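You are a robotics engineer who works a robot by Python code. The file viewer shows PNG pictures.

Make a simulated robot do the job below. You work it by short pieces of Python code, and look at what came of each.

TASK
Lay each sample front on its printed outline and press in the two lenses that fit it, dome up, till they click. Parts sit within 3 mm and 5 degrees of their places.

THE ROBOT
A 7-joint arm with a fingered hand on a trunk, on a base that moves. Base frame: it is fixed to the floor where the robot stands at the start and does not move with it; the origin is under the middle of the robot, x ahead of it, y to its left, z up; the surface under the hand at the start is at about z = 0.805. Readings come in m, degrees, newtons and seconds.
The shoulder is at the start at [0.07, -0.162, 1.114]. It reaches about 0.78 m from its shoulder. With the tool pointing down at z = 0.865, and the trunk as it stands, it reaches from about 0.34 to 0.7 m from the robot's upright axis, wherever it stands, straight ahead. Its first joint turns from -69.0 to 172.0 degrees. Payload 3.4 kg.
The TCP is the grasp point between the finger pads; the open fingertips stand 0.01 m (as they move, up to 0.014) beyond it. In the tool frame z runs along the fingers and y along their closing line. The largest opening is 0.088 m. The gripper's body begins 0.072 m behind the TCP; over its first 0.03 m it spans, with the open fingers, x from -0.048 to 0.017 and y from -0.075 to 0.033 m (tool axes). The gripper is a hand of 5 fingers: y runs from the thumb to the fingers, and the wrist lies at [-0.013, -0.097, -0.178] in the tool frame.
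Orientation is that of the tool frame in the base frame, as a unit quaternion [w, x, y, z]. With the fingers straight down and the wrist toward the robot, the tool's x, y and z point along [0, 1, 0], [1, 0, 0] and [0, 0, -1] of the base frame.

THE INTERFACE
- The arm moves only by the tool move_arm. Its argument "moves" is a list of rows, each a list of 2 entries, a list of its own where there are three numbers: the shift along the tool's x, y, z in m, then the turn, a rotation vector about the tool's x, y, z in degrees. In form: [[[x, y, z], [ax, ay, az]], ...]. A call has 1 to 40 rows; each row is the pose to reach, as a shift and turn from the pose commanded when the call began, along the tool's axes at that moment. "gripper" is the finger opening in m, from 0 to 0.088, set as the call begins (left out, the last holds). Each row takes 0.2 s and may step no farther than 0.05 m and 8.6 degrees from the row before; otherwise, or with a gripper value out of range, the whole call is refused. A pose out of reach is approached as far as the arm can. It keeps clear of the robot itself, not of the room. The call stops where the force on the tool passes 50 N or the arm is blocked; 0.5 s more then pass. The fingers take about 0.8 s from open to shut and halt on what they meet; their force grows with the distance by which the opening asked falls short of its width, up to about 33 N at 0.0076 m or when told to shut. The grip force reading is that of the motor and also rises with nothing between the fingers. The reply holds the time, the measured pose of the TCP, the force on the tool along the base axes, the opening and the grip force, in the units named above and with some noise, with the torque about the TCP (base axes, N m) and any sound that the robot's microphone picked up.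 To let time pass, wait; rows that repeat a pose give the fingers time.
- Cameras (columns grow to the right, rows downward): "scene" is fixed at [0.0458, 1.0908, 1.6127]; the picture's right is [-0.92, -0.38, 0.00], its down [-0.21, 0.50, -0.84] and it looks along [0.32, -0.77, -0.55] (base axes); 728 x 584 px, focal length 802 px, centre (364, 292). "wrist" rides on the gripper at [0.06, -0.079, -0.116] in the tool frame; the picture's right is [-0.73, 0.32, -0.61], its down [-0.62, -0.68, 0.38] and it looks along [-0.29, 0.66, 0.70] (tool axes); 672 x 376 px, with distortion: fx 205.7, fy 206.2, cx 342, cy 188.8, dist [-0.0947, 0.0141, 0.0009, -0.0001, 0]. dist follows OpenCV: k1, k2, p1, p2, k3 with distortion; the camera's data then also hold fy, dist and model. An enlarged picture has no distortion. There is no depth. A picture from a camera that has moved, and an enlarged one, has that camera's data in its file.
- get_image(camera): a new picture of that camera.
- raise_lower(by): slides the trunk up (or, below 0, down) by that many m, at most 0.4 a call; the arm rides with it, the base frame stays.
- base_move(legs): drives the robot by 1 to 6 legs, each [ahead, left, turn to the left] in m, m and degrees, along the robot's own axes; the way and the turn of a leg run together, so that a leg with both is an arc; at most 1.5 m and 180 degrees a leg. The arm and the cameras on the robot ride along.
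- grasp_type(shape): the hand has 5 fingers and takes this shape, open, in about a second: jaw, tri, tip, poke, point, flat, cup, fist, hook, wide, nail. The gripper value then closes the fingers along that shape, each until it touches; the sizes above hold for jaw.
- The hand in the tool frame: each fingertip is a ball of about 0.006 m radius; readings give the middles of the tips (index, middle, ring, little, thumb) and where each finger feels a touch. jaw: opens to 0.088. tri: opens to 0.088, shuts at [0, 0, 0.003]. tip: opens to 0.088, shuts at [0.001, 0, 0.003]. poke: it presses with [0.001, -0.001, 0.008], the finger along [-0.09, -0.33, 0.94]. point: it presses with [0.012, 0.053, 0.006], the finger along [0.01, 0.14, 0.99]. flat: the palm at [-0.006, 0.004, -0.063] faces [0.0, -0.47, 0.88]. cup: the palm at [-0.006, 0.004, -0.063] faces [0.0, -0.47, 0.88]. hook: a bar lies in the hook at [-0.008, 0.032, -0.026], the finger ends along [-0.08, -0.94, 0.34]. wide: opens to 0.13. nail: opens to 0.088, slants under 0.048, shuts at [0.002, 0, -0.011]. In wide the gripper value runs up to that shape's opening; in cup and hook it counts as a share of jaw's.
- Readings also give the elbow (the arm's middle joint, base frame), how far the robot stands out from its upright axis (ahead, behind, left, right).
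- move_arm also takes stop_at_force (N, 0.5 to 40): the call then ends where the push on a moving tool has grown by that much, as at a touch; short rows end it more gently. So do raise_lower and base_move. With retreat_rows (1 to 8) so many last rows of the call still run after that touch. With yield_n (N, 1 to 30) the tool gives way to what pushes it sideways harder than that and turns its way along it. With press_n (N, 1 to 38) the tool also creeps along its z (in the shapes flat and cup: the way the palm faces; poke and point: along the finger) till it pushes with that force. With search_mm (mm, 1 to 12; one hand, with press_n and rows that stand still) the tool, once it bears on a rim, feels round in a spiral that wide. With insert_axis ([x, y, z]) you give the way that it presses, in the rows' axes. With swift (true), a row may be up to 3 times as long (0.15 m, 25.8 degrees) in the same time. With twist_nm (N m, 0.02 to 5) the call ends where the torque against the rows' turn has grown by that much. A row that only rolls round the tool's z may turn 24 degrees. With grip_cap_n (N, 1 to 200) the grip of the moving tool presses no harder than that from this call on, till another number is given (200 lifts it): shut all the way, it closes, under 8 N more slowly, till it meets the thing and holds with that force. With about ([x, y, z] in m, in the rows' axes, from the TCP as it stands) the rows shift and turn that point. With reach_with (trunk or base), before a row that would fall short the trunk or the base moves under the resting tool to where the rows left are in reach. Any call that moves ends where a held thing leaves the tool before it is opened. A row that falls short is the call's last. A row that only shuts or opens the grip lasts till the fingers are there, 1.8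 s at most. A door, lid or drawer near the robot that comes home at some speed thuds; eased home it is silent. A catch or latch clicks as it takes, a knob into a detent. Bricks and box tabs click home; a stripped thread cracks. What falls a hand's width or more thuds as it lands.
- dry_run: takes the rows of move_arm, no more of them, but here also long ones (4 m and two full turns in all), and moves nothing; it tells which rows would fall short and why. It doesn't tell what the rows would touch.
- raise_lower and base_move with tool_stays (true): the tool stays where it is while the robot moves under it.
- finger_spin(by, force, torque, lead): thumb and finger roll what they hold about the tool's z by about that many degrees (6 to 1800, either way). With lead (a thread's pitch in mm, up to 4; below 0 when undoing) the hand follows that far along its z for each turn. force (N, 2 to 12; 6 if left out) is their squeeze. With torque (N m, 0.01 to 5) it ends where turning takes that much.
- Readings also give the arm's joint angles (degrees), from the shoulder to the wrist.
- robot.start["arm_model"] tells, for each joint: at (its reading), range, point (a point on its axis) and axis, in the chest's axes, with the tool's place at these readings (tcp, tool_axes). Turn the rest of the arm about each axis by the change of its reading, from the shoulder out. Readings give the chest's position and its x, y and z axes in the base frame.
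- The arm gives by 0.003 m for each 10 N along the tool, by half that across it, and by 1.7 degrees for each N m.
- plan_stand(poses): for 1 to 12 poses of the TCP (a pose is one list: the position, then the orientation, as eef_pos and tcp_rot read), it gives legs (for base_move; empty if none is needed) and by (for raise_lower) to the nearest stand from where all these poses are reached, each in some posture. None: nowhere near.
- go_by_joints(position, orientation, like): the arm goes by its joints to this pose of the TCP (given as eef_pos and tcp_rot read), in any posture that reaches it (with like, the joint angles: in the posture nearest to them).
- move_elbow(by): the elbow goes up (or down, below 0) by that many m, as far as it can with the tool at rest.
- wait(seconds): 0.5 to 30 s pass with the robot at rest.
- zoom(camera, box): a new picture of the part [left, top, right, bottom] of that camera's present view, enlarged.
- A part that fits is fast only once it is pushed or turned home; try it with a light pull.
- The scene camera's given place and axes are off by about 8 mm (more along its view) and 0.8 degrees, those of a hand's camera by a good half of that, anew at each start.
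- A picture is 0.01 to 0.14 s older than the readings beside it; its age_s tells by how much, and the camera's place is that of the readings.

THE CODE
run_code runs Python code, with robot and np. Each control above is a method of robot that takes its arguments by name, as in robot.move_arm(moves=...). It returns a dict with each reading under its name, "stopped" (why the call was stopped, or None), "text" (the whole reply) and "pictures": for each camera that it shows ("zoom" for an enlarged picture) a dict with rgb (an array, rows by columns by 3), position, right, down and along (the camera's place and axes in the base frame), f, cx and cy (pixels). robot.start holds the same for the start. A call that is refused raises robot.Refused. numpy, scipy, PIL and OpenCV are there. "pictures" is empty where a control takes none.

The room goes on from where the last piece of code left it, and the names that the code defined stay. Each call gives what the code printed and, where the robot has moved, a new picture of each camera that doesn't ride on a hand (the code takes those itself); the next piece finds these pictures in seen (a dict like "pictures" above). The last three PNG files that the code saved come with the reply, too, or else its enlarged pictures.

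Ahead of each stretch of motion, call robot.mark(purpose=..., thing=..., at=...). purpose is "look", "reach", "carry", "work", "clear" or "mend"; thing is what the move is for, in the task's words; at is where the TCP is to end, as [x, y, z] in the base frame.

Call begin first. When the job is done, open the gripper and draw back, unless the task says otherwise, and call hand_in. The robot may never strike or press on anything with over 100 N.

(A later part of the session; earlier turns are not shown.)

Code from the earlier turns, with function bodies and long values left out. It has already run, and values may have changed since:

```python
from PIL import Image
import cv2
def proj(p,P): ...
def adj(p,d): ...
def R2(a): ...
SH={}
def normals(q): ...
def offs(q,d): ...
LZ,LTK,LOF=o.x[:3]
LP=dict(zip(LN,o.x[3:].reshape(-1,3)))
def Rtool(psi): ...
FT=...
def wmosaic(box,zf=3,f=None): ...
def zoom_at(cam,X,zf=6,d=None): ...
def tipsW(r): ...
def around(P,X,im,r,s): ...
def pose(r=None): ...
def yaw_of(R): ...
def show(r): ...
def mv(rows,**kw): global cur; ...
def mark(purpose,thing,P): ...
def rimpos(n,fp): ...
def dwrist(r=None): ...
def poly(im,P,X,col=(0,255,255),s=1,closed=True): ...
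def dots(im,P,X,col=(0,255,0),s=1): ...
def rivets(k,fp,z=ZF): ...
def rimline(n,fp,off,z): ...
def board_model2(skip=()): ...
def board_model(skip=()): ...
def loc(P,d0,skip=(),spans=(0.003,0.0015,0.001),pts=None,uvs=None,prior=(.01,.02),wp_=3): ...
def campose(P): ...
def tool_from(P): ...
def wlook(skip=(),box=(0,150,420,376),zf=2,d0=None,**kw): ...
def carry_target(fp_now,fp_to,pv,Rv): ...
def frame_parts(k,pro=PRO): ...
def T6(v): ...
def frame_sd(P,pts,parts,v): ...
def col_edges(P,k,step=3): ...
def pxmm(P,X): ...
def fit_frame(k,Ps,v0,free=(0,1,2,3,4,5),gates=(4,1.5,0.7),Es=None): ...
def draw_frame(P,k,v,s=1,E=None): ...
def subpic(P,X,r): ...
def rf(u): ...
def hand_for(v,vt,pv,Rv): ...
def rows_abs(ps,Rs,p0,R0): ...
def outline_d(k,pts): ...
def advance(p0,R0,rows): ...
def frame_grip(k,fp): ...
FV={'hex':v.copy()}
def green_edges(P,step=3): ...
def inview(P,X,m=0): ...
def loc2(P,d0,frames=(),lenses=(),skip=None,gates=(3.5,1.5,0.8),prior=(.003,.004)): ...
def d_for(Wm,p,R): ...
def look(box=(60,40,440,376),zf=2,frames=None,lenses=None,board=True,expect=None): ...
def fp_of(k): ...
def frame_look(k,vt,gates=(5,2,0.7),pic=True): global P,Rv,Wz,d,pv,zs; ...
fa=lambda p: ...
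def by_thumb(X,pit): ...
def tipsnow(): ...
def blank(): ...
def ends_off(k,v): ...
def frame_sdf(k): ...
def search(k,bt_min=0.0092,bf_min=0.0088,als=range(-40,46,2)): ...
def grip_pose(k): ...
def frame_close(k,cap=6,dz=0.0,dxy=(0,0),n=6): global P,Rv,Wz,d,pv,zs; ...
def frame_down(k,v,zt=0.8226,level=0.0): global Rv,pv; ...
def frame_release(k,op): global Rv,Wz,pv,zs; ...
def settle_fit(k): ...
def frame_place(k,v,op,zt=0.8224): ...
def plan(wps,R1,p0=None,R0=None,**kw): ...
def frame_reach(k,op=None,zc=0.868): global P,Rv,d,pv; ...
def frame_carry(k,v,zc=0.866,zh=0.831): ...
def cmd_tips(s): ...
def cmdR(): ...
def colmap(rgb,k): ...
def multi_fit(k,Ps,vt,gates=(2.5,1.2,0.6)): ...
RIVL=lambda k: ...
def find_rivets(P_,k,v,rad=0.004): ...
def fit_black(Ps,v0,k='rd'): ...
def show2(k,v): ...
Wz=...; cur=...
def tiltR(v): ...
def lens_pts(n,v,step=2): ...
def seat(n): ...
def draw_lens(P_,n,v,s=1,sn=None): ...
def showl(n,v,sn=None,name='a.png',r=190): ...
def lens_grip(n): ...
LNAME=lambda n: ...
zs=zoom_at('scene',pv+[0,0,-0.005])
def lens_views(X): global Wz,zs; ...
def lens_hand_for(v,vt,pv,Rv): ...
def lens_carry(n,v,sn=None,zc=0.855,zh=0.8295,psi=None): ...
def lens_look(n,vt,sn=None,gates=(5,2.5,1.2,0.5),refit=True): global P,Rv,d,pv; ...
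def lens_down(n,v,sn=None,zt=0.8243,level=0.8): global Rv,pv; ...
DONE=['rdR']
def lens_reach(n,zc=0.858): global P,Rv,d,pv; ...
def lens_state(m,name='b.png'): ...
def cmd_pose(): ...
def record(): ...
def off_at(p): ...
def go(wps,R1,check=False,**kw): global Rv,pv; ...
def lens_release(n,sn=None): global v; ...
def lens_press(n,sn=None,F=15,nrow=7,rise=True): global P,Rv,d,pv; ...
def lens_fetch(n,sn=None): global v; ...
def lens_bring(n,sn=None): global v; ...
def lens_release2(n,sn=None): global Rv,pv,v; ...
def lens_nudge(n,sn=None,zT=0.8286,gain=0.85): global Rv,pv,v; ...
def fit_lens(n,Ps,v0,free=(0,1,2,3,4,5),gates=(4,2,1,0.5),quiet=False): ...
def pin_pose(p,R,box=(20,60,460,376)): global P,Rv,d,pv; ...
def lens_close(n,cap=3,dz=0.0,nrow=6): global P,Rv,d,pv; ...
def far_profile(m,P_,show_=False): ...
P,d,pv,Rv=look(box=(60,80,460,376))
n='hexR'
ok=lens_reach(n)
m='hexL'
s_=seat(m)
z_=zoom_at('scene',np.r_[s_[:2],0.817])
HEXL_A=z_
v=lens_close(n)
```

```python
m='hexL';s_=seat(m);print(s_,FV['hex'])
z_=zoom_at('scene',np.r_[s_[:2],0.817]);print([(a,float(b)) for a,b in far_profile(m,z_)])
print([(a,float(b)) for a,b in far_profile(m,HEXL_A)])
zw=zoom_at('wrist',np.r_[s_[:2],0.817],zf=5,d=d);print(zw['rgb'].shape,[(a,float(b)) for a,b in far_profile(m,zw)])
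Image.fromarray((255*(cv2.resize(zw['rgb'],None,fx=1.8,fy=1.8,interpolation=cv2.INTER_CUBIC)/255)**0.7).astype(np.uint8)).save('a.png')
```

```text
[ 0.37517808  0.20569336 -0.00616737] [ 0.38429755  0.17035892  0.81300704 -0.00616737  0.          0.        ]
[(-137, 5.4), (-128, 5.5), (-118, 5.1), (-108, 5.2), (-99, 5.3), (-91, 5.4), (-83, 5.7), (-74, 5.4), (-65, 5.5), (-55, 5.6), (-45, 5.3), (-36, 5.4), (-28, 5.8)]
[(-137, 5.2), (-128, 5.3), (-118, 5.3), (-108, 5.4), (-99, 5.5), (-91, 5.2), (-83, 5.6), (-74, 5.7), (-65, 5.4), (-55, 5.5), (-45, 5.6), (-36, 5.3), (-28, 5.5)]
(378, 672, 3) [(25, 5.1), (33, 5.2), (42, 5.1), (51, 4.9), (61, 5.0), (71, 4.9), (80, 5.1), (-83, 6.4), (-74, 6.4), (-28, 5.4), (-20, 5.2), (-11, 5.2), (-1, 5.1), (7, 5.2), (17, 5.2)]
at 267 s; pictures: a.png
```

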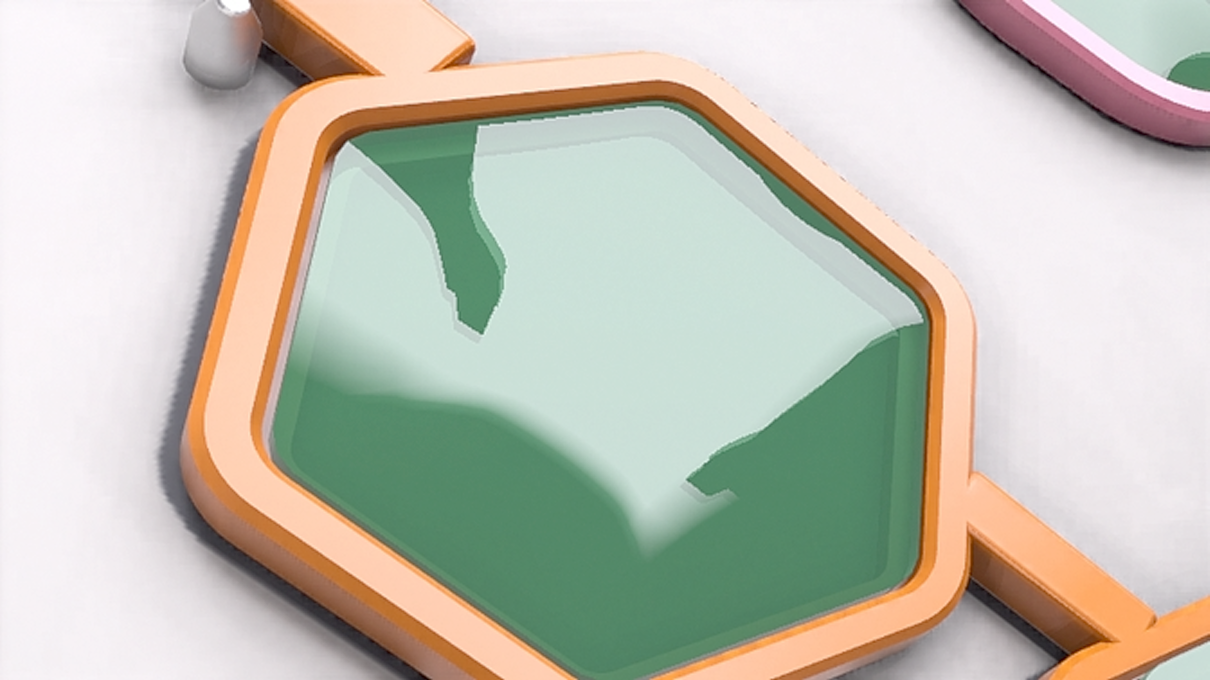

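```python
ZW_L=zw
v=lens_release(n)
print([(a,float(b)) for a,b in far_profile(n,zs)]);print([(a,float(b)) for a,b in far_profile(n,Wz)])
```

```text
t=268.3 map p=[0.3767 0.1339 0.827 ] yaw=0.24 tilt=[ 0.24 -0.4 ] F=[-0.1, -0.1, 0.0] gap=0.0615 gf=0.0 stopped=None
   tips [[7.0, 33.8, 4.3], [-8.1, 34.7, 2.9], [0.8, -35.2, 2.7]] q [91.4, 40.6, -112.3, 102.5, 46.2, -56.3, 81.0]
   > mean force: [-0.08, -0.11, -0.23]
   > joints allow a turn about the tool's z of: [90.0, -30.0]
lens hexR: xyz=[0.3739 0.1359 0.8183] yaw,tilt=[-0.7  1.9  2.1] score=290 (first 287, shift [-0.1  0.   0.1])
   lens off seat mm [-0.8  0.8] yaw -0.4
[(-145, 5.1), (-136, 5.3), (-127, 5.3), (-117, 5.1), (-107, 4.9), (-98, 4.9), (-90, 5.2), (-82, 5.5), (-73, 5.3), (-63, 5.3), (-53, 5.0), (-44, 5.1), (-35, 5.1), (-27, 5.3)]
[(26, 4.9), (-90, 5.0), (-82, 5.2), (-73, 5.3), (-63, 5.0), (-53, 4.9), (-44, 5.0), (-35, 4.9), (-27, 5.2), (-19, 5.1), (-10, 4.9), (0, 5.0), (9, 4.8), (18, 4.7)]
at 268 s; pictures: scene, a.png
```

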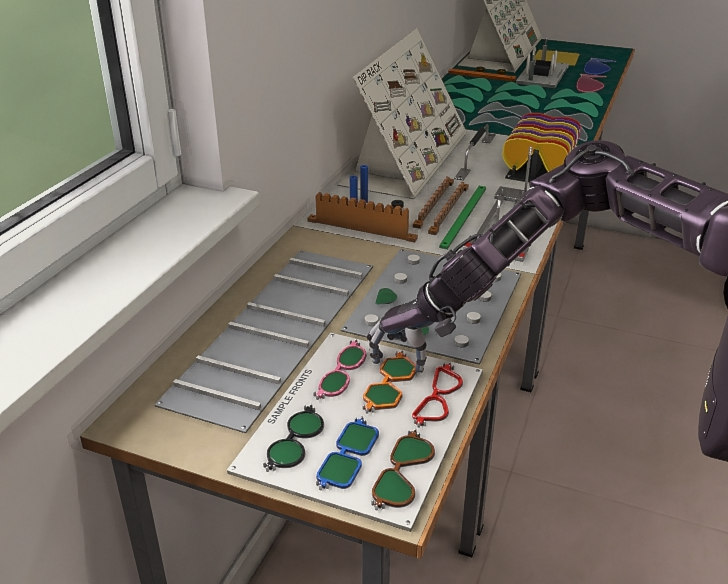

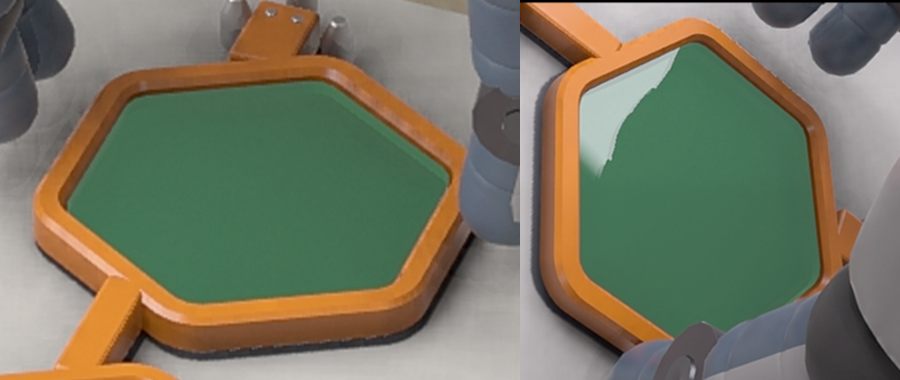

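```python
ZS_R0,WZ_R0=zs,Wz
def lens_press(n,sn=None,F=15,nrow=7):
    global pv,Rv,P,d
    sn=sn or n;s_=seat(sn);mark('work',LNAME(n),[s_[0],s_[1],0.827])
    pc_=np.array([s_[0],s_[1],0.8345]);R1=Rtool(yaw_of(Rv))
    rows=rows_abs([np.r_[pv[:2],0.835],pc_+[0,0,0.0005],pc_,pc_-[0,0,0.002]],[Rv,R1,R1,R1],pv,Rv);mv(rows,gripper=0.003,grip_cap_n=10);pv,Rv=advance(pv,Rv,rows)
    mv([[[0,0,0],[0,0,0]]]*nrow,press_n=F)
    pv=pose()[0]+[-0.0012,0,0.0023];Rv=pose()[1]
    ok='snap' in cur['text'] or 'click' in cur['text']
    if ok: DONE.append(sn)
    print('SNAPPED' if ok else 'NO SNAP',DONE);return ok
ok=lens_press(n,F=17);lens_state(n)
```

```text
t=269.6 map p=[0.3766 0.1327 0.8288] yaw=0.32 tilt=[ 0.08 -0.08] F=[-0.1, 0.0, -0.4] gap=0.0353 gf=0.1 stopped=None
   tips [[6.9, 18.1, 4.2], [-8.5, 17.7, 2.5], [-0.1, -29.7, 2.6]] q [91.8, 40.6, -112.0, 102.6, 47.3, -56.8, 80.3]
   > joints allow a turn about the tool's z of: [90.0, -30.0]
t=271.8 map p=[0.3733 0.1342 0.8258] yaw=0.32 tilt=[ 0.41 -0.08] F=[-5.7, 0.0, 20.0] gap=0.0025 gf=0.0 stopped=None
   tips [[5.6, 5.0, 2.8], [-8.1, 5.9, 2.8], [-1.3, -10.6, 3.0]] q [90.7, 40.5, -111.8, 102.0, 46.5, -56.2, 80.4]
   > mean force: [-4.07, -0.56, 13.31]
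   > touch: [[0.0026, 0.0059, 0.0093], [-0.0036, 0.004, 0.009], -, -, [0.002, -0.0152, 0.0101]]
   > joints allow a turn about the tool's z of: [90.0, -30.0]
NO SNAP ['rdR', 'rdL', 'sqL', 'sqR', 'aviL', 'aviR', 'ovL', 'ovR']
at 272 s; pictures: scene, b.png
```

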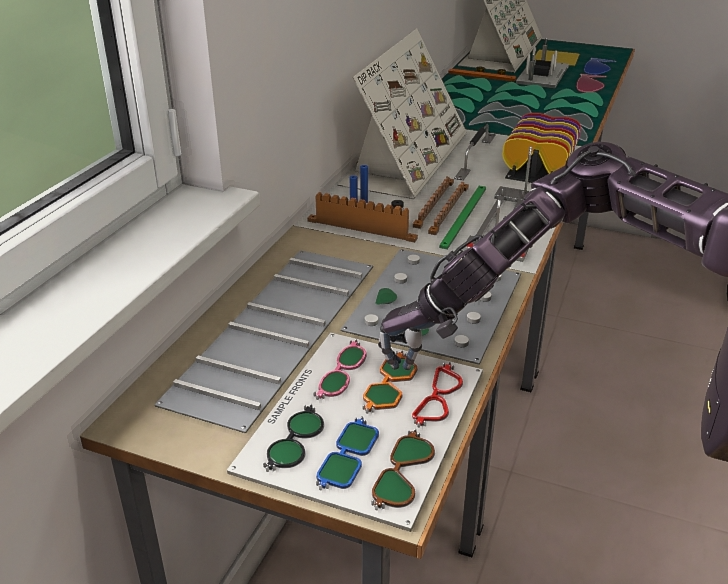

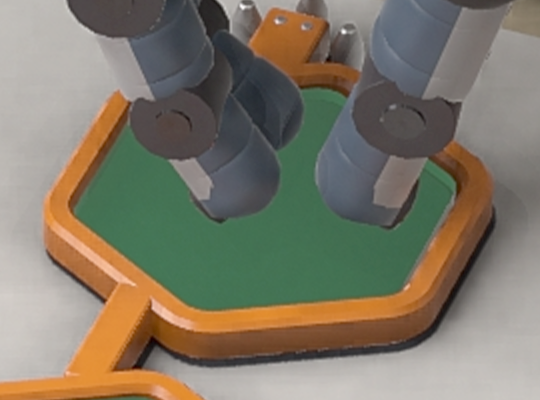

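```python
P,d,pv,Rv=look(box=(60,40,460,376))
k='hex';zsL=zoom_at('scene',np.r_[seat('hexL')[:2],0.817]);zsR=zoom_at('scene',np.r_[seat('hexR')[:2],0.817]);Wb=adj(wmosaic([160,150,440,335],3),d)
print(FV[k])
fv,E=fit_frame(k,[zsL,zsR,Wb],FV[k],free=(0,1,3),gates=(1.5,0.8,0.5));print(fv)
fv2,E=fit_frame(k,[zsL,zsR,Wb],fv,free=(0,1,2,3,4,5),gates=(1.5,0.8,0.5));print(fv2,np.degrees(fv2[3:]))
print(FT[k] if k in FT else None)
g=lambda a:(255*(a/255)**0.7).astype(np.uint8)
Image.fromarray(g(Wb['rgb'])).save('a.png');Image.fromarray(g(np.hstack([zsL['rgb'],zsR['rgb']]))).save('b.png')
```

```text
vision p=[0.3725 0.136  0.8279] yaw=0.28 tilt=[ 0.03 -0.22] n=[224, 174, 741, 40, 153, 66, 656] e=0.38 minus reading [-0.8  1.8  2.1]
[ 0.38429755  0.17035892  0.81300704 -0.00616737  0.          0.        ]
hex: xyz=[0.3843 0.1703 0.813 ] yaw,roll,pitch=[-0.23  0.    0.  ] n=[447, 444, 337] med=0.10mm
[ 0.38430846  0.17032708  0.81300704 -0.00393899  0.          0.        ]
hex: xyz=[0.3843 0.1703 0.8129] yaw,roll,pitch=[-0.18  0.1   0.21] n=[446, 444, 331] med=0.10mm
[ 0.38431863  0.17027733  0.81287403 -0.0031251   0.00171405  0.00367139] [-0.17905525  0.09820757  0.21035493]
[ 0.3838      0.17046153 -0.00307178]
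at 272 s; pictures: a.png, b.png
```

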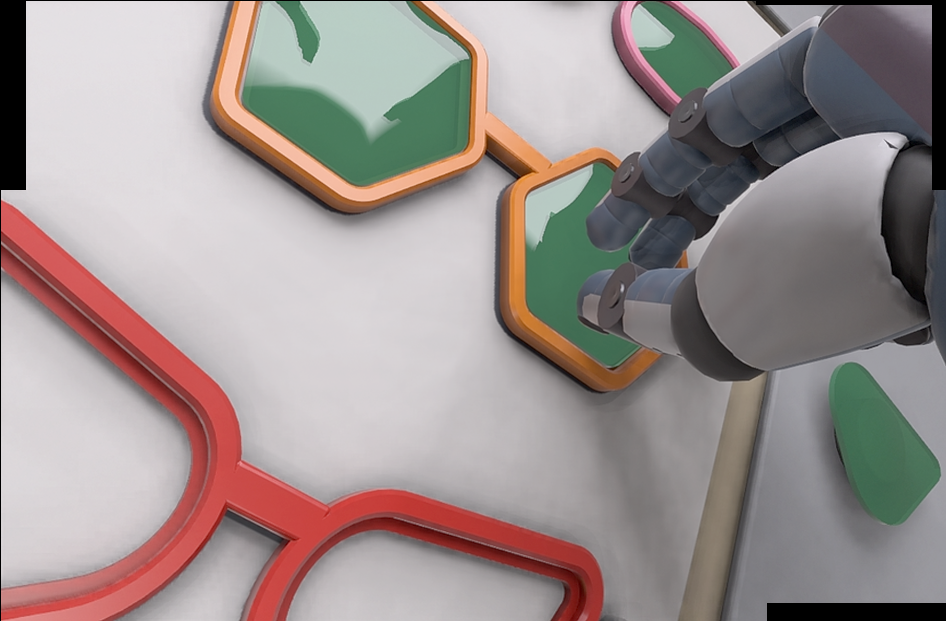

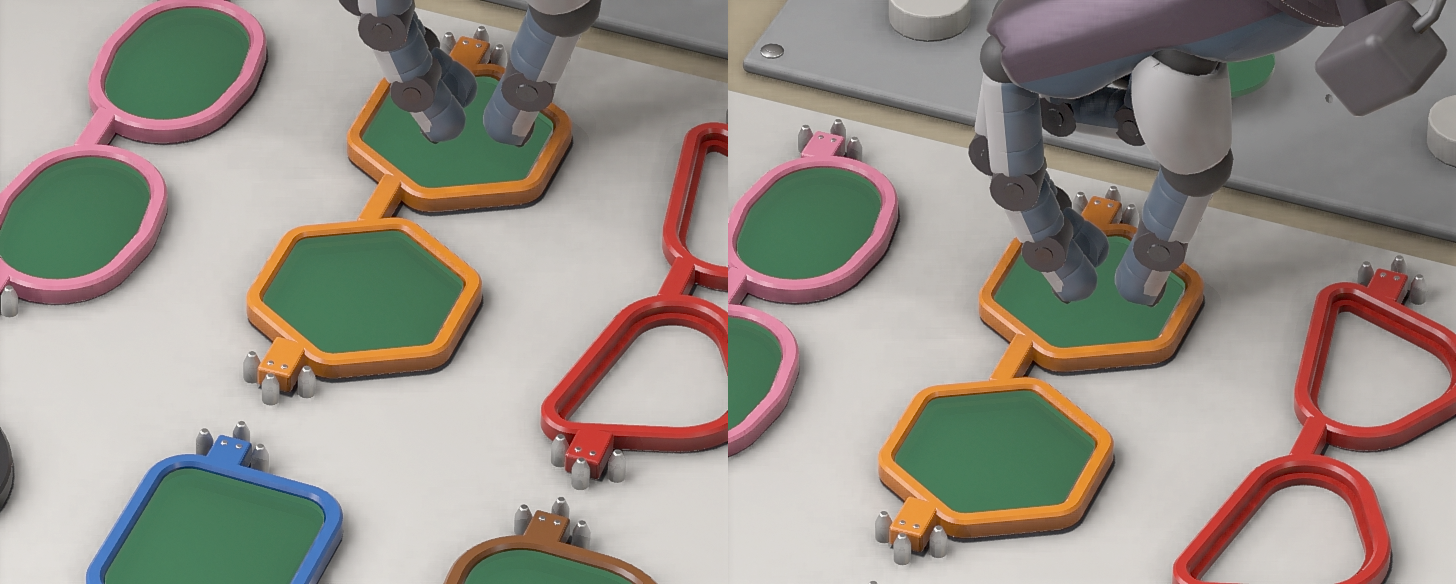

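```python
mark('work',LNAME(n),[seat(n)[0],seat(n)[1],0.826])
mv([[[0,0,0],[0,0,0]]]*6,press_n=33);lens_state(n)
```

```text
t=273.5 map p=[0.3753 0.1352 0.8252] yaw=0.49 tilt=[ 0.57 -0.89] F=[-3.9, 0.7, 31.7] gap=0.0014 gf=0.0 stopped=None
   tips [[6.8, 7.0, 4.4], [-6.2, 6.4, 3.7], [0.0, -7.5, 1.8]] q [90.2, 40.5, -111.5, 101.7, 45.4, -55.7, 80.7]
   > mean force: [-5.88, -0.36, 30.3]
   > touch: [[0.0034, 0.0081, 0.0103], [-0.0061, 0.0055, 0.0101], -, -, [0.0031, -0.0106, 0.01]]
   > joints allow a turn about the tool's z of: [100.0, -30.0]
at 274 s; pictures: scene, b.png
```

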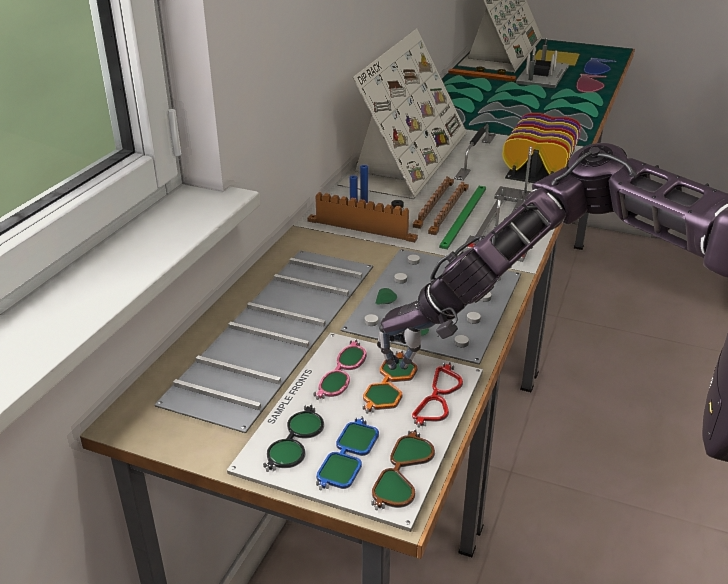

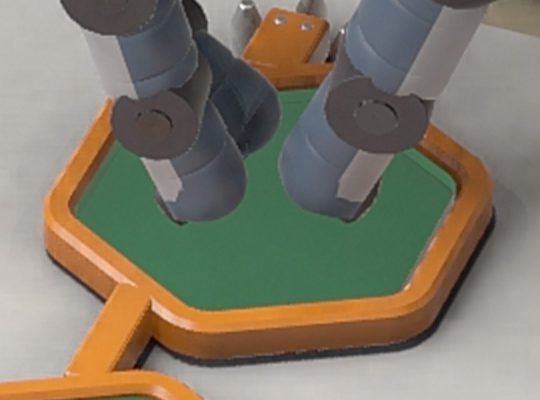

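```python
for m in LP: print(m,LP[m][:2].round(4),round(np.degrees(LP[m][2]),1),'size',((SH[m].max(0)-SH[m].min(0))*1000).round(2))
P,d,pv,Rv=look(box=(60,40,460,376))
ims=[]
for m in ('catL','catR'):
    zw=zoom_at('wrist',np.r_[seat(m)[:2],0.817],zf=3.2,d=d);ims.append(zw['rgb'])
Image.fromarray((255*(np.vstack(ims)/255)**0.7).astype(np.uint8)).resize((1008,1134),Image.BICUBIC).save('a.png')
import os;print(sorted(os.listdir('.')))
```

```text
sqL [0.4655 0.023 ] -20.2 size [41.98 47.95]
catL [ 0.4664 -0.0497] 21.6 size [39.7  51.76]
ovL [ 0.4651 -0.1261] 18.6 size [34.55 51.76]
hexL [ 0.4647 -0.2007] -20.3 size [46.13 51.71]
catR [0.3814 0.0251] -24.0 size [39.68 51.81]
sqR [ 0.3837 -0.0512] 11.8 size [41.96 47.94]
aviL [ 0.3851 -0.1235] -25.3 size [47.66 51.96]
rdL [ 0.3833 -0.2004] -0.0 size [44.51 44.9 ]
rdR [0.3026 0.0236] -0.0 size [44.53 44.85]
hexR [ 0.3023 -0.051 ] 14.8 size [46.14 51.75]
aviR [ 0.3035 -0.1282] 17.9 size [47.63 51.83]
ovR [ 0.2983 -0.204 ] -25.4 size [34.53 51.82]
vision p=[0.3744 0.1368 0.8283] yaw=0.36 tilt=[ 0.27 -1.11] n=[244, 175, 743, 36, 155, 65, 688] e=0.38 minus reading [-0.9  1.6  3.1]
['.link', '.mark', '.new', '.shown', 'S0.png', 'W0.png', 'W1.png', 'a.png', 'b.png', 'c.png', 'n.png', 'now.json', 'pics', 'printed.txt', 'start.pkl', 't.png', 'w.png', 'z0.png', 'z1.png', 'z2.png']
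at 274 s; pictures: a.png
```

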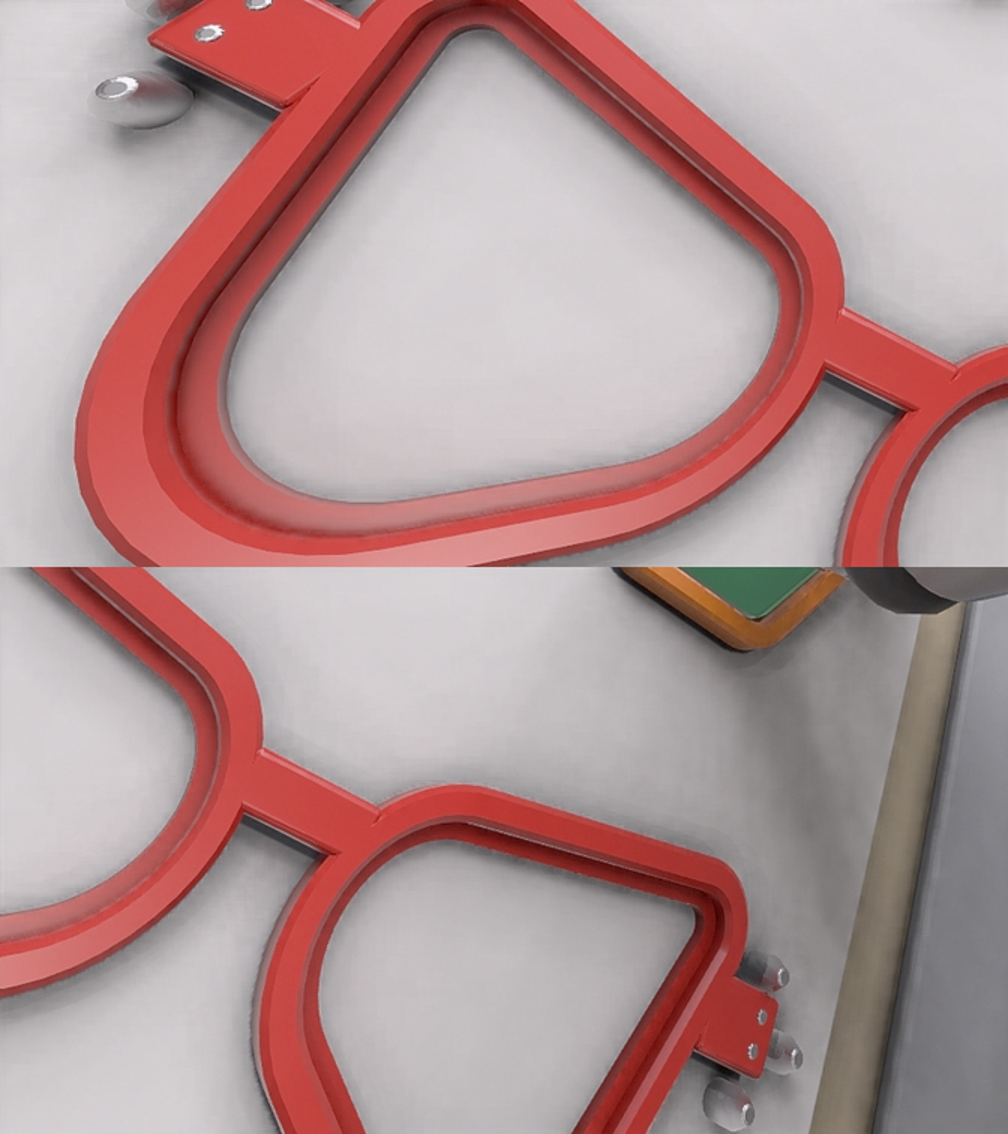

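```python
n='catR';ok=lens_reach(n);print(ok)
v0=np.r_[LP[n][:2],LZ,LP[n][2],0,0];lens_views(v0[:3]);showl(n,v0)
T=pv+np.array(cur['fingertips'])@Rv.T;print(((T[[0,1,4]]-v0[:3])@tiltR(v0)*1000).round(1))
fv,E=fit_frame('hex',[zoom_at('scene',np.r_[seat(m)[:2],0.817]) for m in ('hexL','hexR')],FV['hex'],free=(0,1,3),gates=(1.5,0.8,0.5));FV['hex']=fv
for m in ('hexL','hexR'):
    z_=zoom_at('scene',np.r_[seat(m)[:2],0.817]);print(m,[(a,float(b)) for a,b in far_profile(m,z_)])
```

```text
t=275.4 map p=[0.3791 0.0239 0.8228] yaw=-14.13 tilt=[-0.04 -0.32] F=[0.4, -0.6, 0.6] gap=0.0493 gf=0.2 stopped=None
   tips [[7.0, 31.1, 2.6], [-8.2, 31.3, 3.6], [0.1, -32.3, 1.7]] q [91.5, 52.1, -112.1, 100.4, 47.1, -57.0, 81.2]
   > joints allow a turn about the tool's z of: [90.0, -30.0]
vision p=[0.3782 0.0257 0.8262] yaw=-13.92 tilt=[0.24 0.08] n=[430, 186, 10, 84, 0] e=0.47 minus reading [-0.9  1.8  3.4] minus expected [-0.5 -0.1  0.7]
   width 0.0356 to go [ 0.5  0.1 -3.7]
True
[[ 26.3  11.6   4.6]
 [ 29.1  -3.3   3.6]
 [-35.   -6.3   5.6]]
hex: xyz=[0.3844 0.1703 0.813 ] yaw,roll,pitch=[-0.18  0.    0.  ] n=[507, 502] med=0.09mm
hexL [(-137, 5.2), (-128, 5.2), (-118, 5.3), (-108, 5.4), (-99, 5.5), (-91, 5.2), (-83, 5.6), (-74, 5.4), (-64, 5.4), (-55, 5.6), (-45, 5.5), (-36, 5.4), (-28, 5.4)]
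hexR [(-145, 4.9), (-136, 4.8), (-126, 4.6), (-117, 4.9), (-107, 4.7), (-98, 4.7), (-90, 4.7), (-82, 5.4), (-73, 5.3), (-63, 5.2), (-53, 5.2), (-44, 5.3), (-35, 5.4), (-27, 5.7)]
at 275 s; pictures: scene, a.png
```

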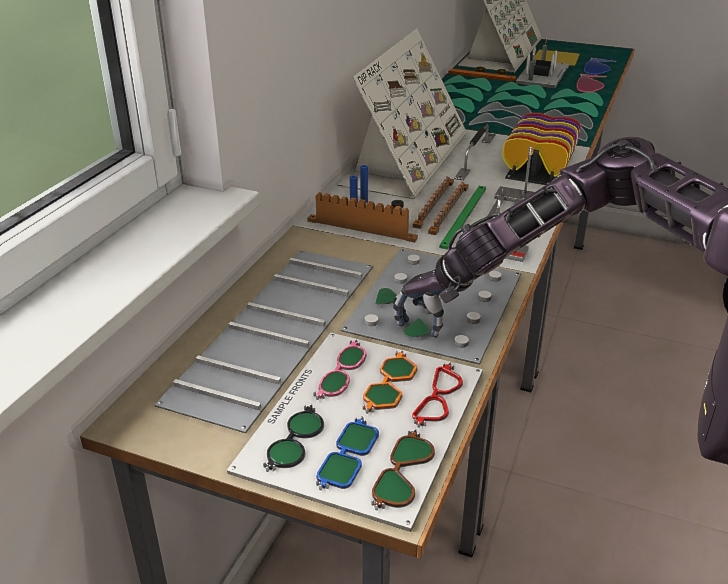

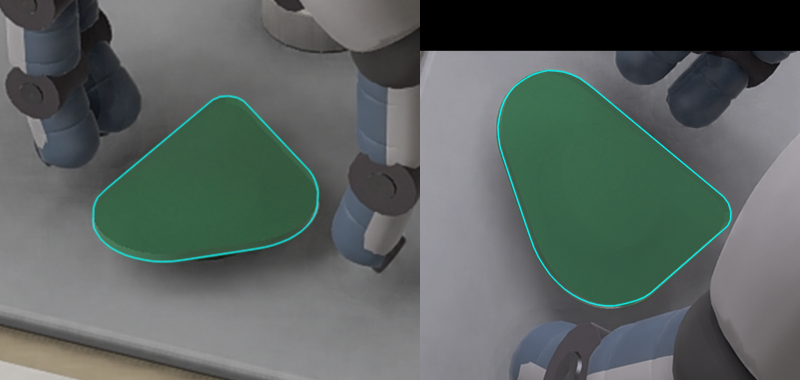

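```python
record();v=lens_close(n)
if cur['stopped'] or cur['gripper_force']<1.5 or np.abs(v[4:]).max()>np.radians(5): print('CHECK grip');showl(n,v)
else: print(lens_bring(n))
```

```text
true minus commanded [-1.5  1.4  3.6] [0.36 0.67 0.08]
t=276.8 map p=[0.3807 0.0244 0.8186] yaw=-14.06 tilt=[-0.32 -1.27] F=[0.0, -0.8, -0.1] gap=0.034 gf=2.9 stopped=None
   tips [[8.3, 20.8, 3.3], [-8.2, 22.1, 2.5], [-1.1, -24.2, 2.2]] q [90.6, 52.0, -112.1, 100.6, 44.8, -56.8, 82.6]
   > mean force: [0.36, 0.17, -0.06]
   > touch: [[0.0077, 0.0175, 0.0029], [-0.0078, 0.0171, 0.0029], -, -, [0.0, -0.0187, 0.0022]]
   > joints allow a turn about the tool's z of: [90.0, -30.0]
lens catR: xyz=[0.381  0.0253 0.8197] yaw,tilt=[-23.5   0.    0. ] score=260 (first 256, shift [-0.4  0.4  0.7])
lens catR: xyz=[0.3812 0.0251 0.8193] yaw,tilt=[-22.9   0.5  -1.5] score=331 (first 331, shift [0. 0. 0.])
   moved [ 1.2 -0.3  0.4] tips over lens mid [-0.2  0.8  1. ]
t=278.9 map p=[0.2926 0.1341 0.8322] yaw=8.76 tilt=[ 0.17 -1.21] F=[1.2, -0.4, 0.0] gap=0.0334 gf=3.6 stopped=None
   tips [[7.4, 20.7, 3.1], [-8.2, 22.1, 2.5], [-1.1, -24.2, 2.2]] q [91.9, 50.6, -113.3, 124.1, 38.0, -60.8, 83.2]
   > touch: [[0.0077, 0.0169, 0.0025], [-0.0083, 0.0162, 0.0028], -, -, [-0.0001, -0.0194, 0.0023]]
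   > joints allow a turn about the tool's z of: [120.0, -40.0]
vision p=[0.2918 0.1366 0.8337] yaw=8.57 tilt=[ 0.25 -1.1 ] n=[131, 124, 230, 198] e=0.32 minus reading [-0.8  2.5  1.6] minus expected [-0.8  0.8 -0.8]
lens catR: xyz=[0.2931 0.1371 0.8319] yaw,tilt=[-0.5 -0.6 -0.3] score=293 (first 293, shift [0. 0. 0.])
   front moved [-0.2 -0. ] [403, 178]
   lens off seat mm [-1.9  1. ] yaw -0.1
   true minus commanded [-1.4  1.8  2.4] [ 0.06  0.2  -0.06]
t=279.9 map p=[0.295  0.1336 0.827 ] yaw=8.76 tilt=[ 0.25 -1.12] F=[0.2, 0.4, 0.3] gap=0.0331 gf=2.9 stopped=None
   tips [[7.4, 20.7, 3.1], [-7.7, 21.3, 3.0], [-1.1, -24.2, 2.2]] q [91.3, 50.5, -113.4, 123.2, 37.6, -60.0, 83.0]
   > touch: [[0.0069, 0.0161, 0.003], [-0.0084, 0.0174, 0.003], -, -, [0.0001, -0.0189, 0.0017]]
   > joints allow a turn about the tool's z of: [120.0, -40.0]
vision p=[0.2944 0.135  0.8289] yaw=8.55 tilt=[ 0.3  -1.08] n=[143, 127, 253, 194] e=0.33 minus reading [-0.6  1.4  1.8] minus expected [ 0.7 -0.5  0.5]
lens catR: xyz=[0.2959 0.1355 0.8267] yaw,tilt=[-0.9 -0.9 -0.3] score=311 (first 311, shift [0. 0. 0.])
   front moved [-0. -0.] [403, 220]
   lens off seat mm [ 1.  -0.6] yaw -0.5
True
at 280 s; pictures: scene, a.png
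```

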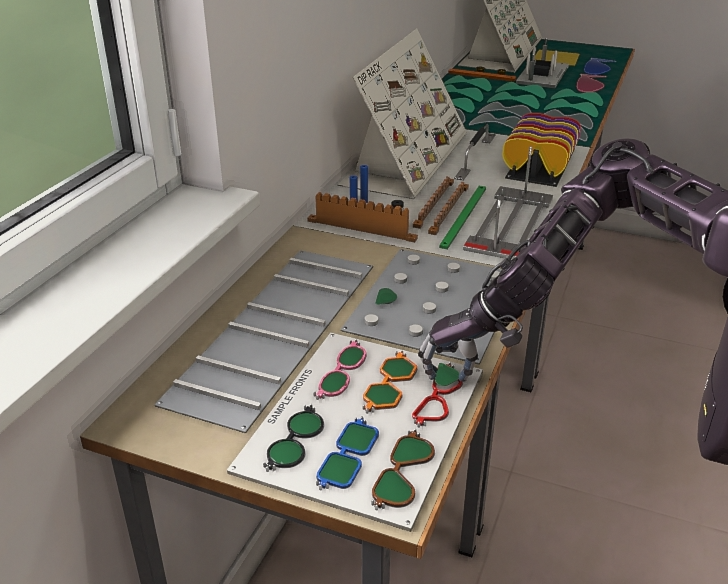

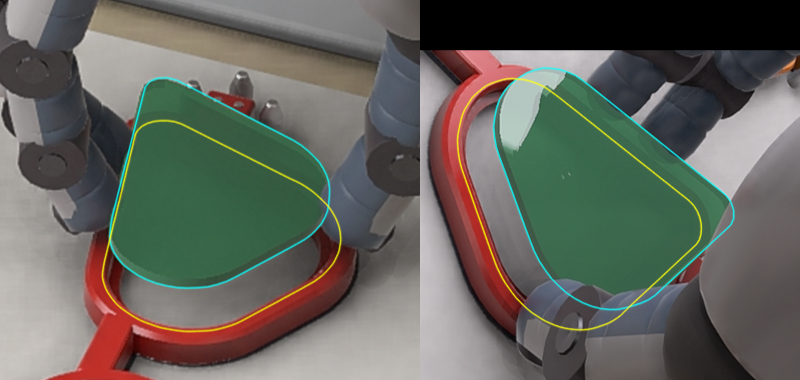

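```python
lens_nudge(n,zT=0.8277,gain=0.7)
```

```text
t=280.5 map p=[0.2935 0.1336 0.826 ] yaw=9.24 tilt=[ 0.41 -1.1 ] F=[0.3, 0.4, 1.1] gap=0.0323 gf=2.6 stopped=None
   tips [[7.4, 20.7, 3.1], [-7.7, 21.3, 3.0], [1.0, -23.8, 2.9]] q [91.1, 50.7, -113.5, 123.2, 37.4, -59.5, 82.5]
   > touch: [[0.0066, 0.016, 0.0021], [-0.0086, 0.0185, 0.0062], -, -, [0.0008, -0.0198, 0.0032]]
   > joints allow a turn about the tool's z of: [120.0, -40.0]
vision p=[0.294  0.1349 0.8278] yaw=9.06 tilt=[ 0.31 -1.1 ] n=[137, 126, 258, 187] e=0.30 minus reading [0.5 1.3 1.9] minus expected [ 0.3 -0.5  0.1]
lens catR: xyz=[0.2952 0.1357 0.8256] yaw,tilt=[-1.1 -1.  -1.3] score=308 (first 308, shift [0. 0. 0.])
   front moved [-0.1  0. ] [396, 160]
   lens off seat mm [ 0.3 -0.4] yaw -0.7
at 280 s; pictures: scene, a.png
```

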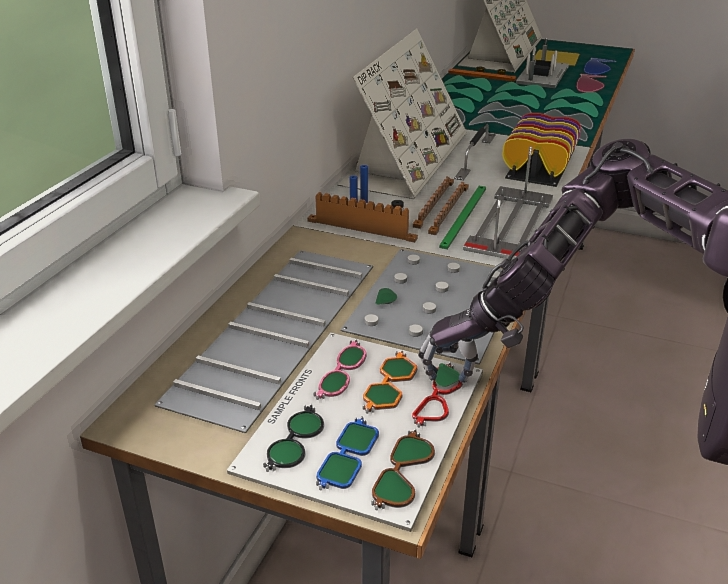

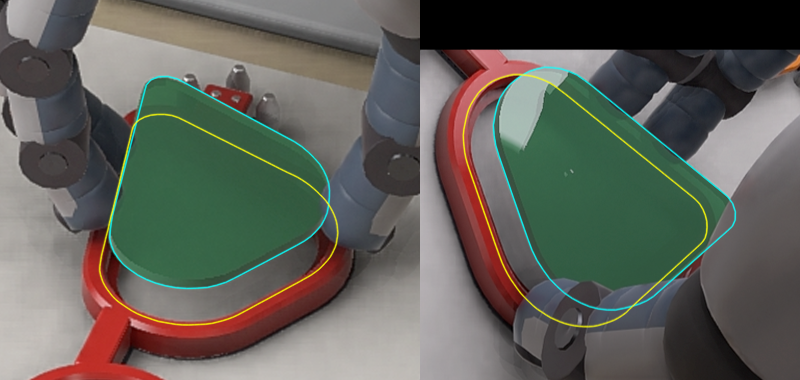

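```python
v=lens_release(n)
print([(a,float(b)) for a,b in far_profile(n,zs)]);print([(a,float(b)) for a,b in far_profile(n,Wz)])
```

```text
t=281.8 map p=[0.2942 0.1333 0.825 ] yaw=9.24 tilt=[ 0.41 -1.1 ] F=[0.1, -0.5, -0.2] gap=0.0487 gf=0.1 stopped=None
   tips [[6.8, 29.5, 4.3], [-8.6, 30.0, 3.5], [0.2, -30.8, 2.7]] q [91.1, 50.7, -113.5, 123.2, 37.4, -59.5, 82.5]
   > mean force: [-0.04, 0.04, 0.43]
   > joints allow a turn about the tool's z of: [120.0, -40.0]
lens catR: xyz=[0.2948 0.1362 0.8177] yaw,tilt=[-0.1  1.1 -0.2] score=377 (first 377, shift [0. 0. 0.])
   lens off seat mm [-0.1  0. ] yaw 0.3
[(-130, 6.2), (-120, 6.2), (-109, 6.3), (-98, 6.2), (-88, 6.3), (-79, 6.4), (-72, 6.2), (-65, 6.3), (-60, 6.0), (-54, 6.1)]
[(-48, 6.3), (-44, 6.7), (-39, 6.7), (-32, 6.7), (-23, 6.5), (-12, 6.6), (0, 6.7), (14, 6.6), (27, 6.7), (38, 6.6), (48, 6.7), (56, 0.0), (-54, 6.0)]
at 282 s; pictures: scene, a.png
```

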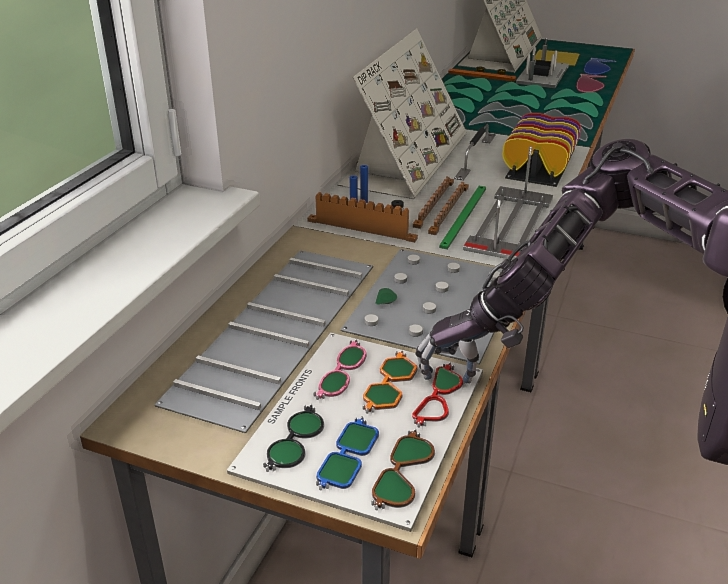

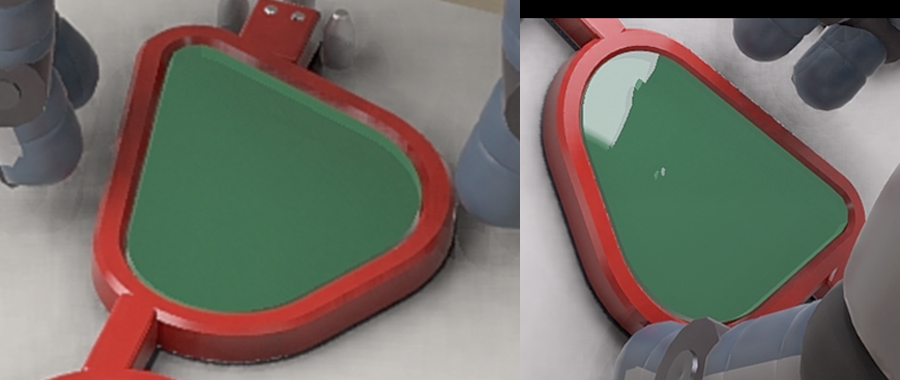

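```python
ok=lens_press(n);lens_state(n)
```

```text
t=283.1 map p=[0.2956 0.1351 0.8298] yaw=9.08 tilt=[-0.07 -0.09] F=[-0.1, 0.0, 0.2] gap=0.0143 gf=0.1 stopped=None
   tips [[6.7, 10.7, 4.6], [-8.1, 12.9, 3.0], [-0.2, -16.5, 3.2]] q [92.1, 50.2, -113.1, 122.6, 40.1, -59.9, 81.2]
   > joints allow a turn about the tool's z of: [130.0, -40.0]
t=285.3 map p=[0.2929 0.1353 0.8252] yaw=9.24 tilt=[ 0.17 -0.15] F=[-5.0, -0.1, 14.0] gap=0.0055 gf=9.8 stopped=None
   tips [[7.1, 6.1, 2.2], [-7.4, 2.5, 1.0], [-0.8, -6.4, 0.7]] q [90.9, 50.1, -112.9, 122.2, 39.0, -59.5, 81.4]
   > mean force: [-1.3, -1.21, 12.67]
   > touch: [[0.0046, 0.0065, 0.009], -, -, -, [0.0023, -0.0092, 0.0086]]
   > joints allow a turn about the tool's z of: [130.0, -40.0]
   > heard: snap
SNAPPED ['rdR', 'rdL', 'sqL', 'sqR', 'aviL', 'aviR', 'ovL', 'ovR', 'catR']
at 285 s; pictures: scene, b.png
```

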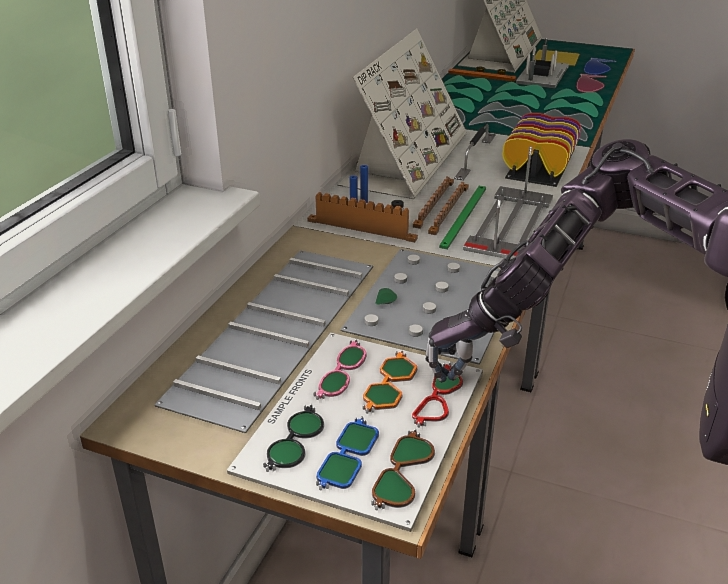

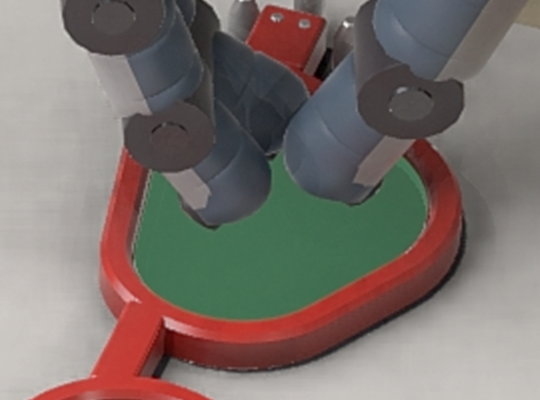

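```python
n='catL';ok=lens_reach(n);print(ok)
v0=np.r_[LP[n][:2],LZ,LP[n][2],0,0];lens_views(v0[:3]);showl(n,v0)
T=pv+np.array(cur['fingertips'])@Rv.T;print(((T[[0,1,4]]-v0[:3])@tiltR(v0)*1000).round(1))
fv,E=fit_frame('cat',[zoom_at('scene',np.r_[seat(m)[:2],0.817]) for m in ('catL','catR')],FV['cat'],free=(0,1,3),gates=(1.5,0.8,0.5));FV['cat']=fv
m='catR';z_=zoom_at('scene',np.r_[seat(m)[:2],0.817]);print(m,[(a,float(b)) for a,b in far_profile(m,z_)])
```

```text
t=287.9 map p=[ 0.4657 -0.052   0.8228] yaw=11.45 tilt=[ 0.3  -0.54] F=[0.9, -0.8, -0.6] gap=0.0499 gf=0.0 stopped=None
   tips [[7.2, 30.1, 2.6], [-6.7, 30.9, 3.2], [0.0, -31.9, 2.6]] q [85.2, 45.9, -105.2, 57.8, 97.9, -34.8, -1.0]
   > joints allow a turn about the tool's z of: [0.0, -30.0]
vision p=[ 0.4639 -0.0503  0.8252] yaw=11.49 tilt=[ 0.34 -0.72] n=[87, 0] e=0.23 minus reading [-1.8  1.7  2.4] minus expected [ 0.2 -0.  -0.3]
   width 0.0356 to go [-0.2  0.  -2.7]
True
[[ 28.4   2.2   4.1]
 [ 26.7 -11.7   3.5]
 [-33.9   6.    3.3]]
cat: xyz=[0.3029 0.1719 0.813 ] yaw,roll,pitch=[-0.17  0.    0.  ] n=[485, 478] med=0.09mm
catR [(-130, 5.3), (-119, 5.1), (-109, 5.3), (-98, 5.4), (-88, 5.2), (-79, 5.3), (-72, 5.4), (-65, 5.2), (-60, 5.2), (-54, 5.3)]
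at 288 s; pictures: scene, a.png
```

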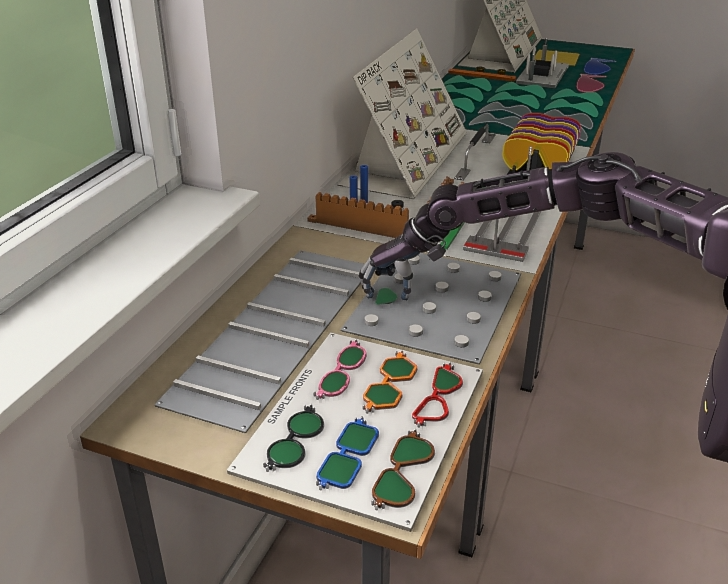

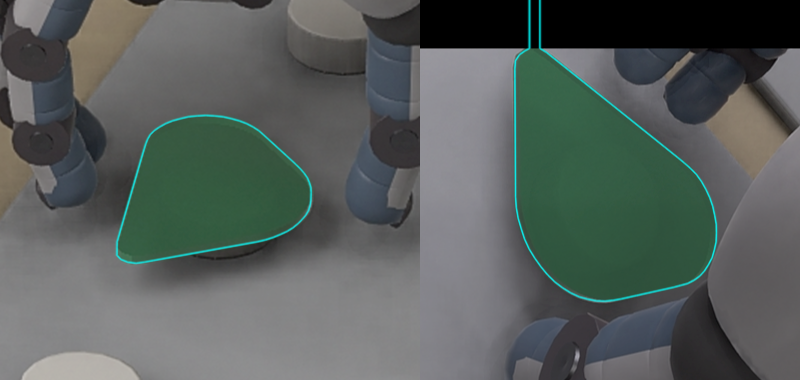

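```python
record();v=lens_close(n)
if cur['stopped'] or cur['gripper_force']<1.5 or np.abs(v[4:]).max()>np.radians(5): print('CHECK grip');showl(n,v)
else: print(lens_bring(n))
```

```text
true minus commanded [-1.6  1.7  2.1] [ 0.25 -0.15 -0.11]
t=289.3 map p=[ 0.4654 -0.0521  0.82  ] yaw=11.45 tilt=[ 0.3  -0.54] F=[-0.6, -0.2, -0.2] gap=0.0332 gf=3.0 stopped=None
   tips [[8.5, 21.0, 2.4], [-6.8, 21.8, 3.4], [-0.5, -23.8, 1.9]] q [84.8, 45.9, -105.2, 57.7, 97.9, -34.5, -1.1]
   > mean force: [-0.15, 0.12, 0.14]
   > touch: [[0.0065, 0.017, 0.0027], [-0.0071, 0.0174, 0.0024], -, -, [0.0012, -0.0194, 0.0017]]
   > joints allow a turn about the tool's z of: [0.0, -30.0]
lens catL: xyz=[ 0.4647 -0.049   0.82  ] yaw,tilt=[23.2  0.   0. ] score=283 (first 195, shift [-0.8  0.1  1. ])
lens catL: xyz=[ 0.4646 -0.049   0.8201] yaw,tilt=[22.7 -0.7  0. ] score=328 (first 328, shift [0. 0. 0.])
   moved [-0.4  0.9  1.2] tips over lens mid [ 0.3 -0.9  0.1]
t=292.4 map p=[0.2955 0.2057 0.8322] yaw=-11.45 tilt=[ 0.02 -0.57] F=[0.2, 0.3, -0.8] gap=0.0324 gf=3.1 stopped=None
   tips [[7.9, 21.7, 3.3], [-7.4, 20.7, 3.4], [1.6, -25.3, 3.7]] q [100.2, 26.3, -122.7, 119.3, 46.1, -74.6, 117.7]
   > touch: [[0.007, 0.017, 0.0029], [-0.0071, 0.0177, 0.0027], -, -, [0.0019, -0.0197, 0.0027]]
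   > joints allow a turn about the tool's z of: [100.0, -60.0]
vision p=[0.2934 0.2063 0.8346] yaw=-11.17 tilt=[-1.04 -0.82] n=[74, 85, 58, 43, 255, 248] e=0.45 minus reading [-2.1  0.6  2.4] minus expected [-0.8 -0.4  0.1]
lens catL: xyz=[0.2963 0.2087 0.8324] yaw,tilt=[-2.7 -0.7 -0.5] score=250 (first 250, shift [0. 0. 0.])
   front moved [0.  0.1] [207, 137]
   lens off seat mm [0.8 1. ] yaw -2.5
   true minus commanded [-1.3  0.6  2.9] [-1.11 -0.22  0.25]
t=293.7 map p=[0.2944 0.2035 0.8264] yaw=-8.92 tilt=[ 0.63 -0.21] F=[-0.1, 0.6, -0.4] gap=0.0328 gf=3.5 stopped=None
   tips [[7.9, 21.7, 3.3], [-7.4, 20.7, 3.4], [0.9, -24.6, 3.5]] q [99.5, 27.5, -123.2, 119.7, 44.1, -72.4, 116.2]
   > touch: [[0.0068, 0.0163, 0.003], [-0.0076, 0.0181, 0.0053], -, -, [0.0012, -0.0195, 0.0027]]
   > joints allow a turn about the tool's z of: [100.0, -60.0]
vision p=[0.2908 0.2054 0.8293] yaw=-8.73 tilt=[-1.2  -0.22] n=[42, 58, 64, 23, 327, 168] e=0.55 minus reading [-3.6  1.9  2.9] minus expected [-1.8  0.3  0.9]
lens catL: xyz=[0.2942 0.2076 0.8269] yaw,tilt=[1.2 1.5 0.3] score=244 (first 211, shift [0.4 0.2 0.1])
   front moved [-0.  0.] [201, 152]
   lens off seat mm [-1.3 -0.1] yaw 1.4
True
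at 294 s; pictures: scene, a.png
```

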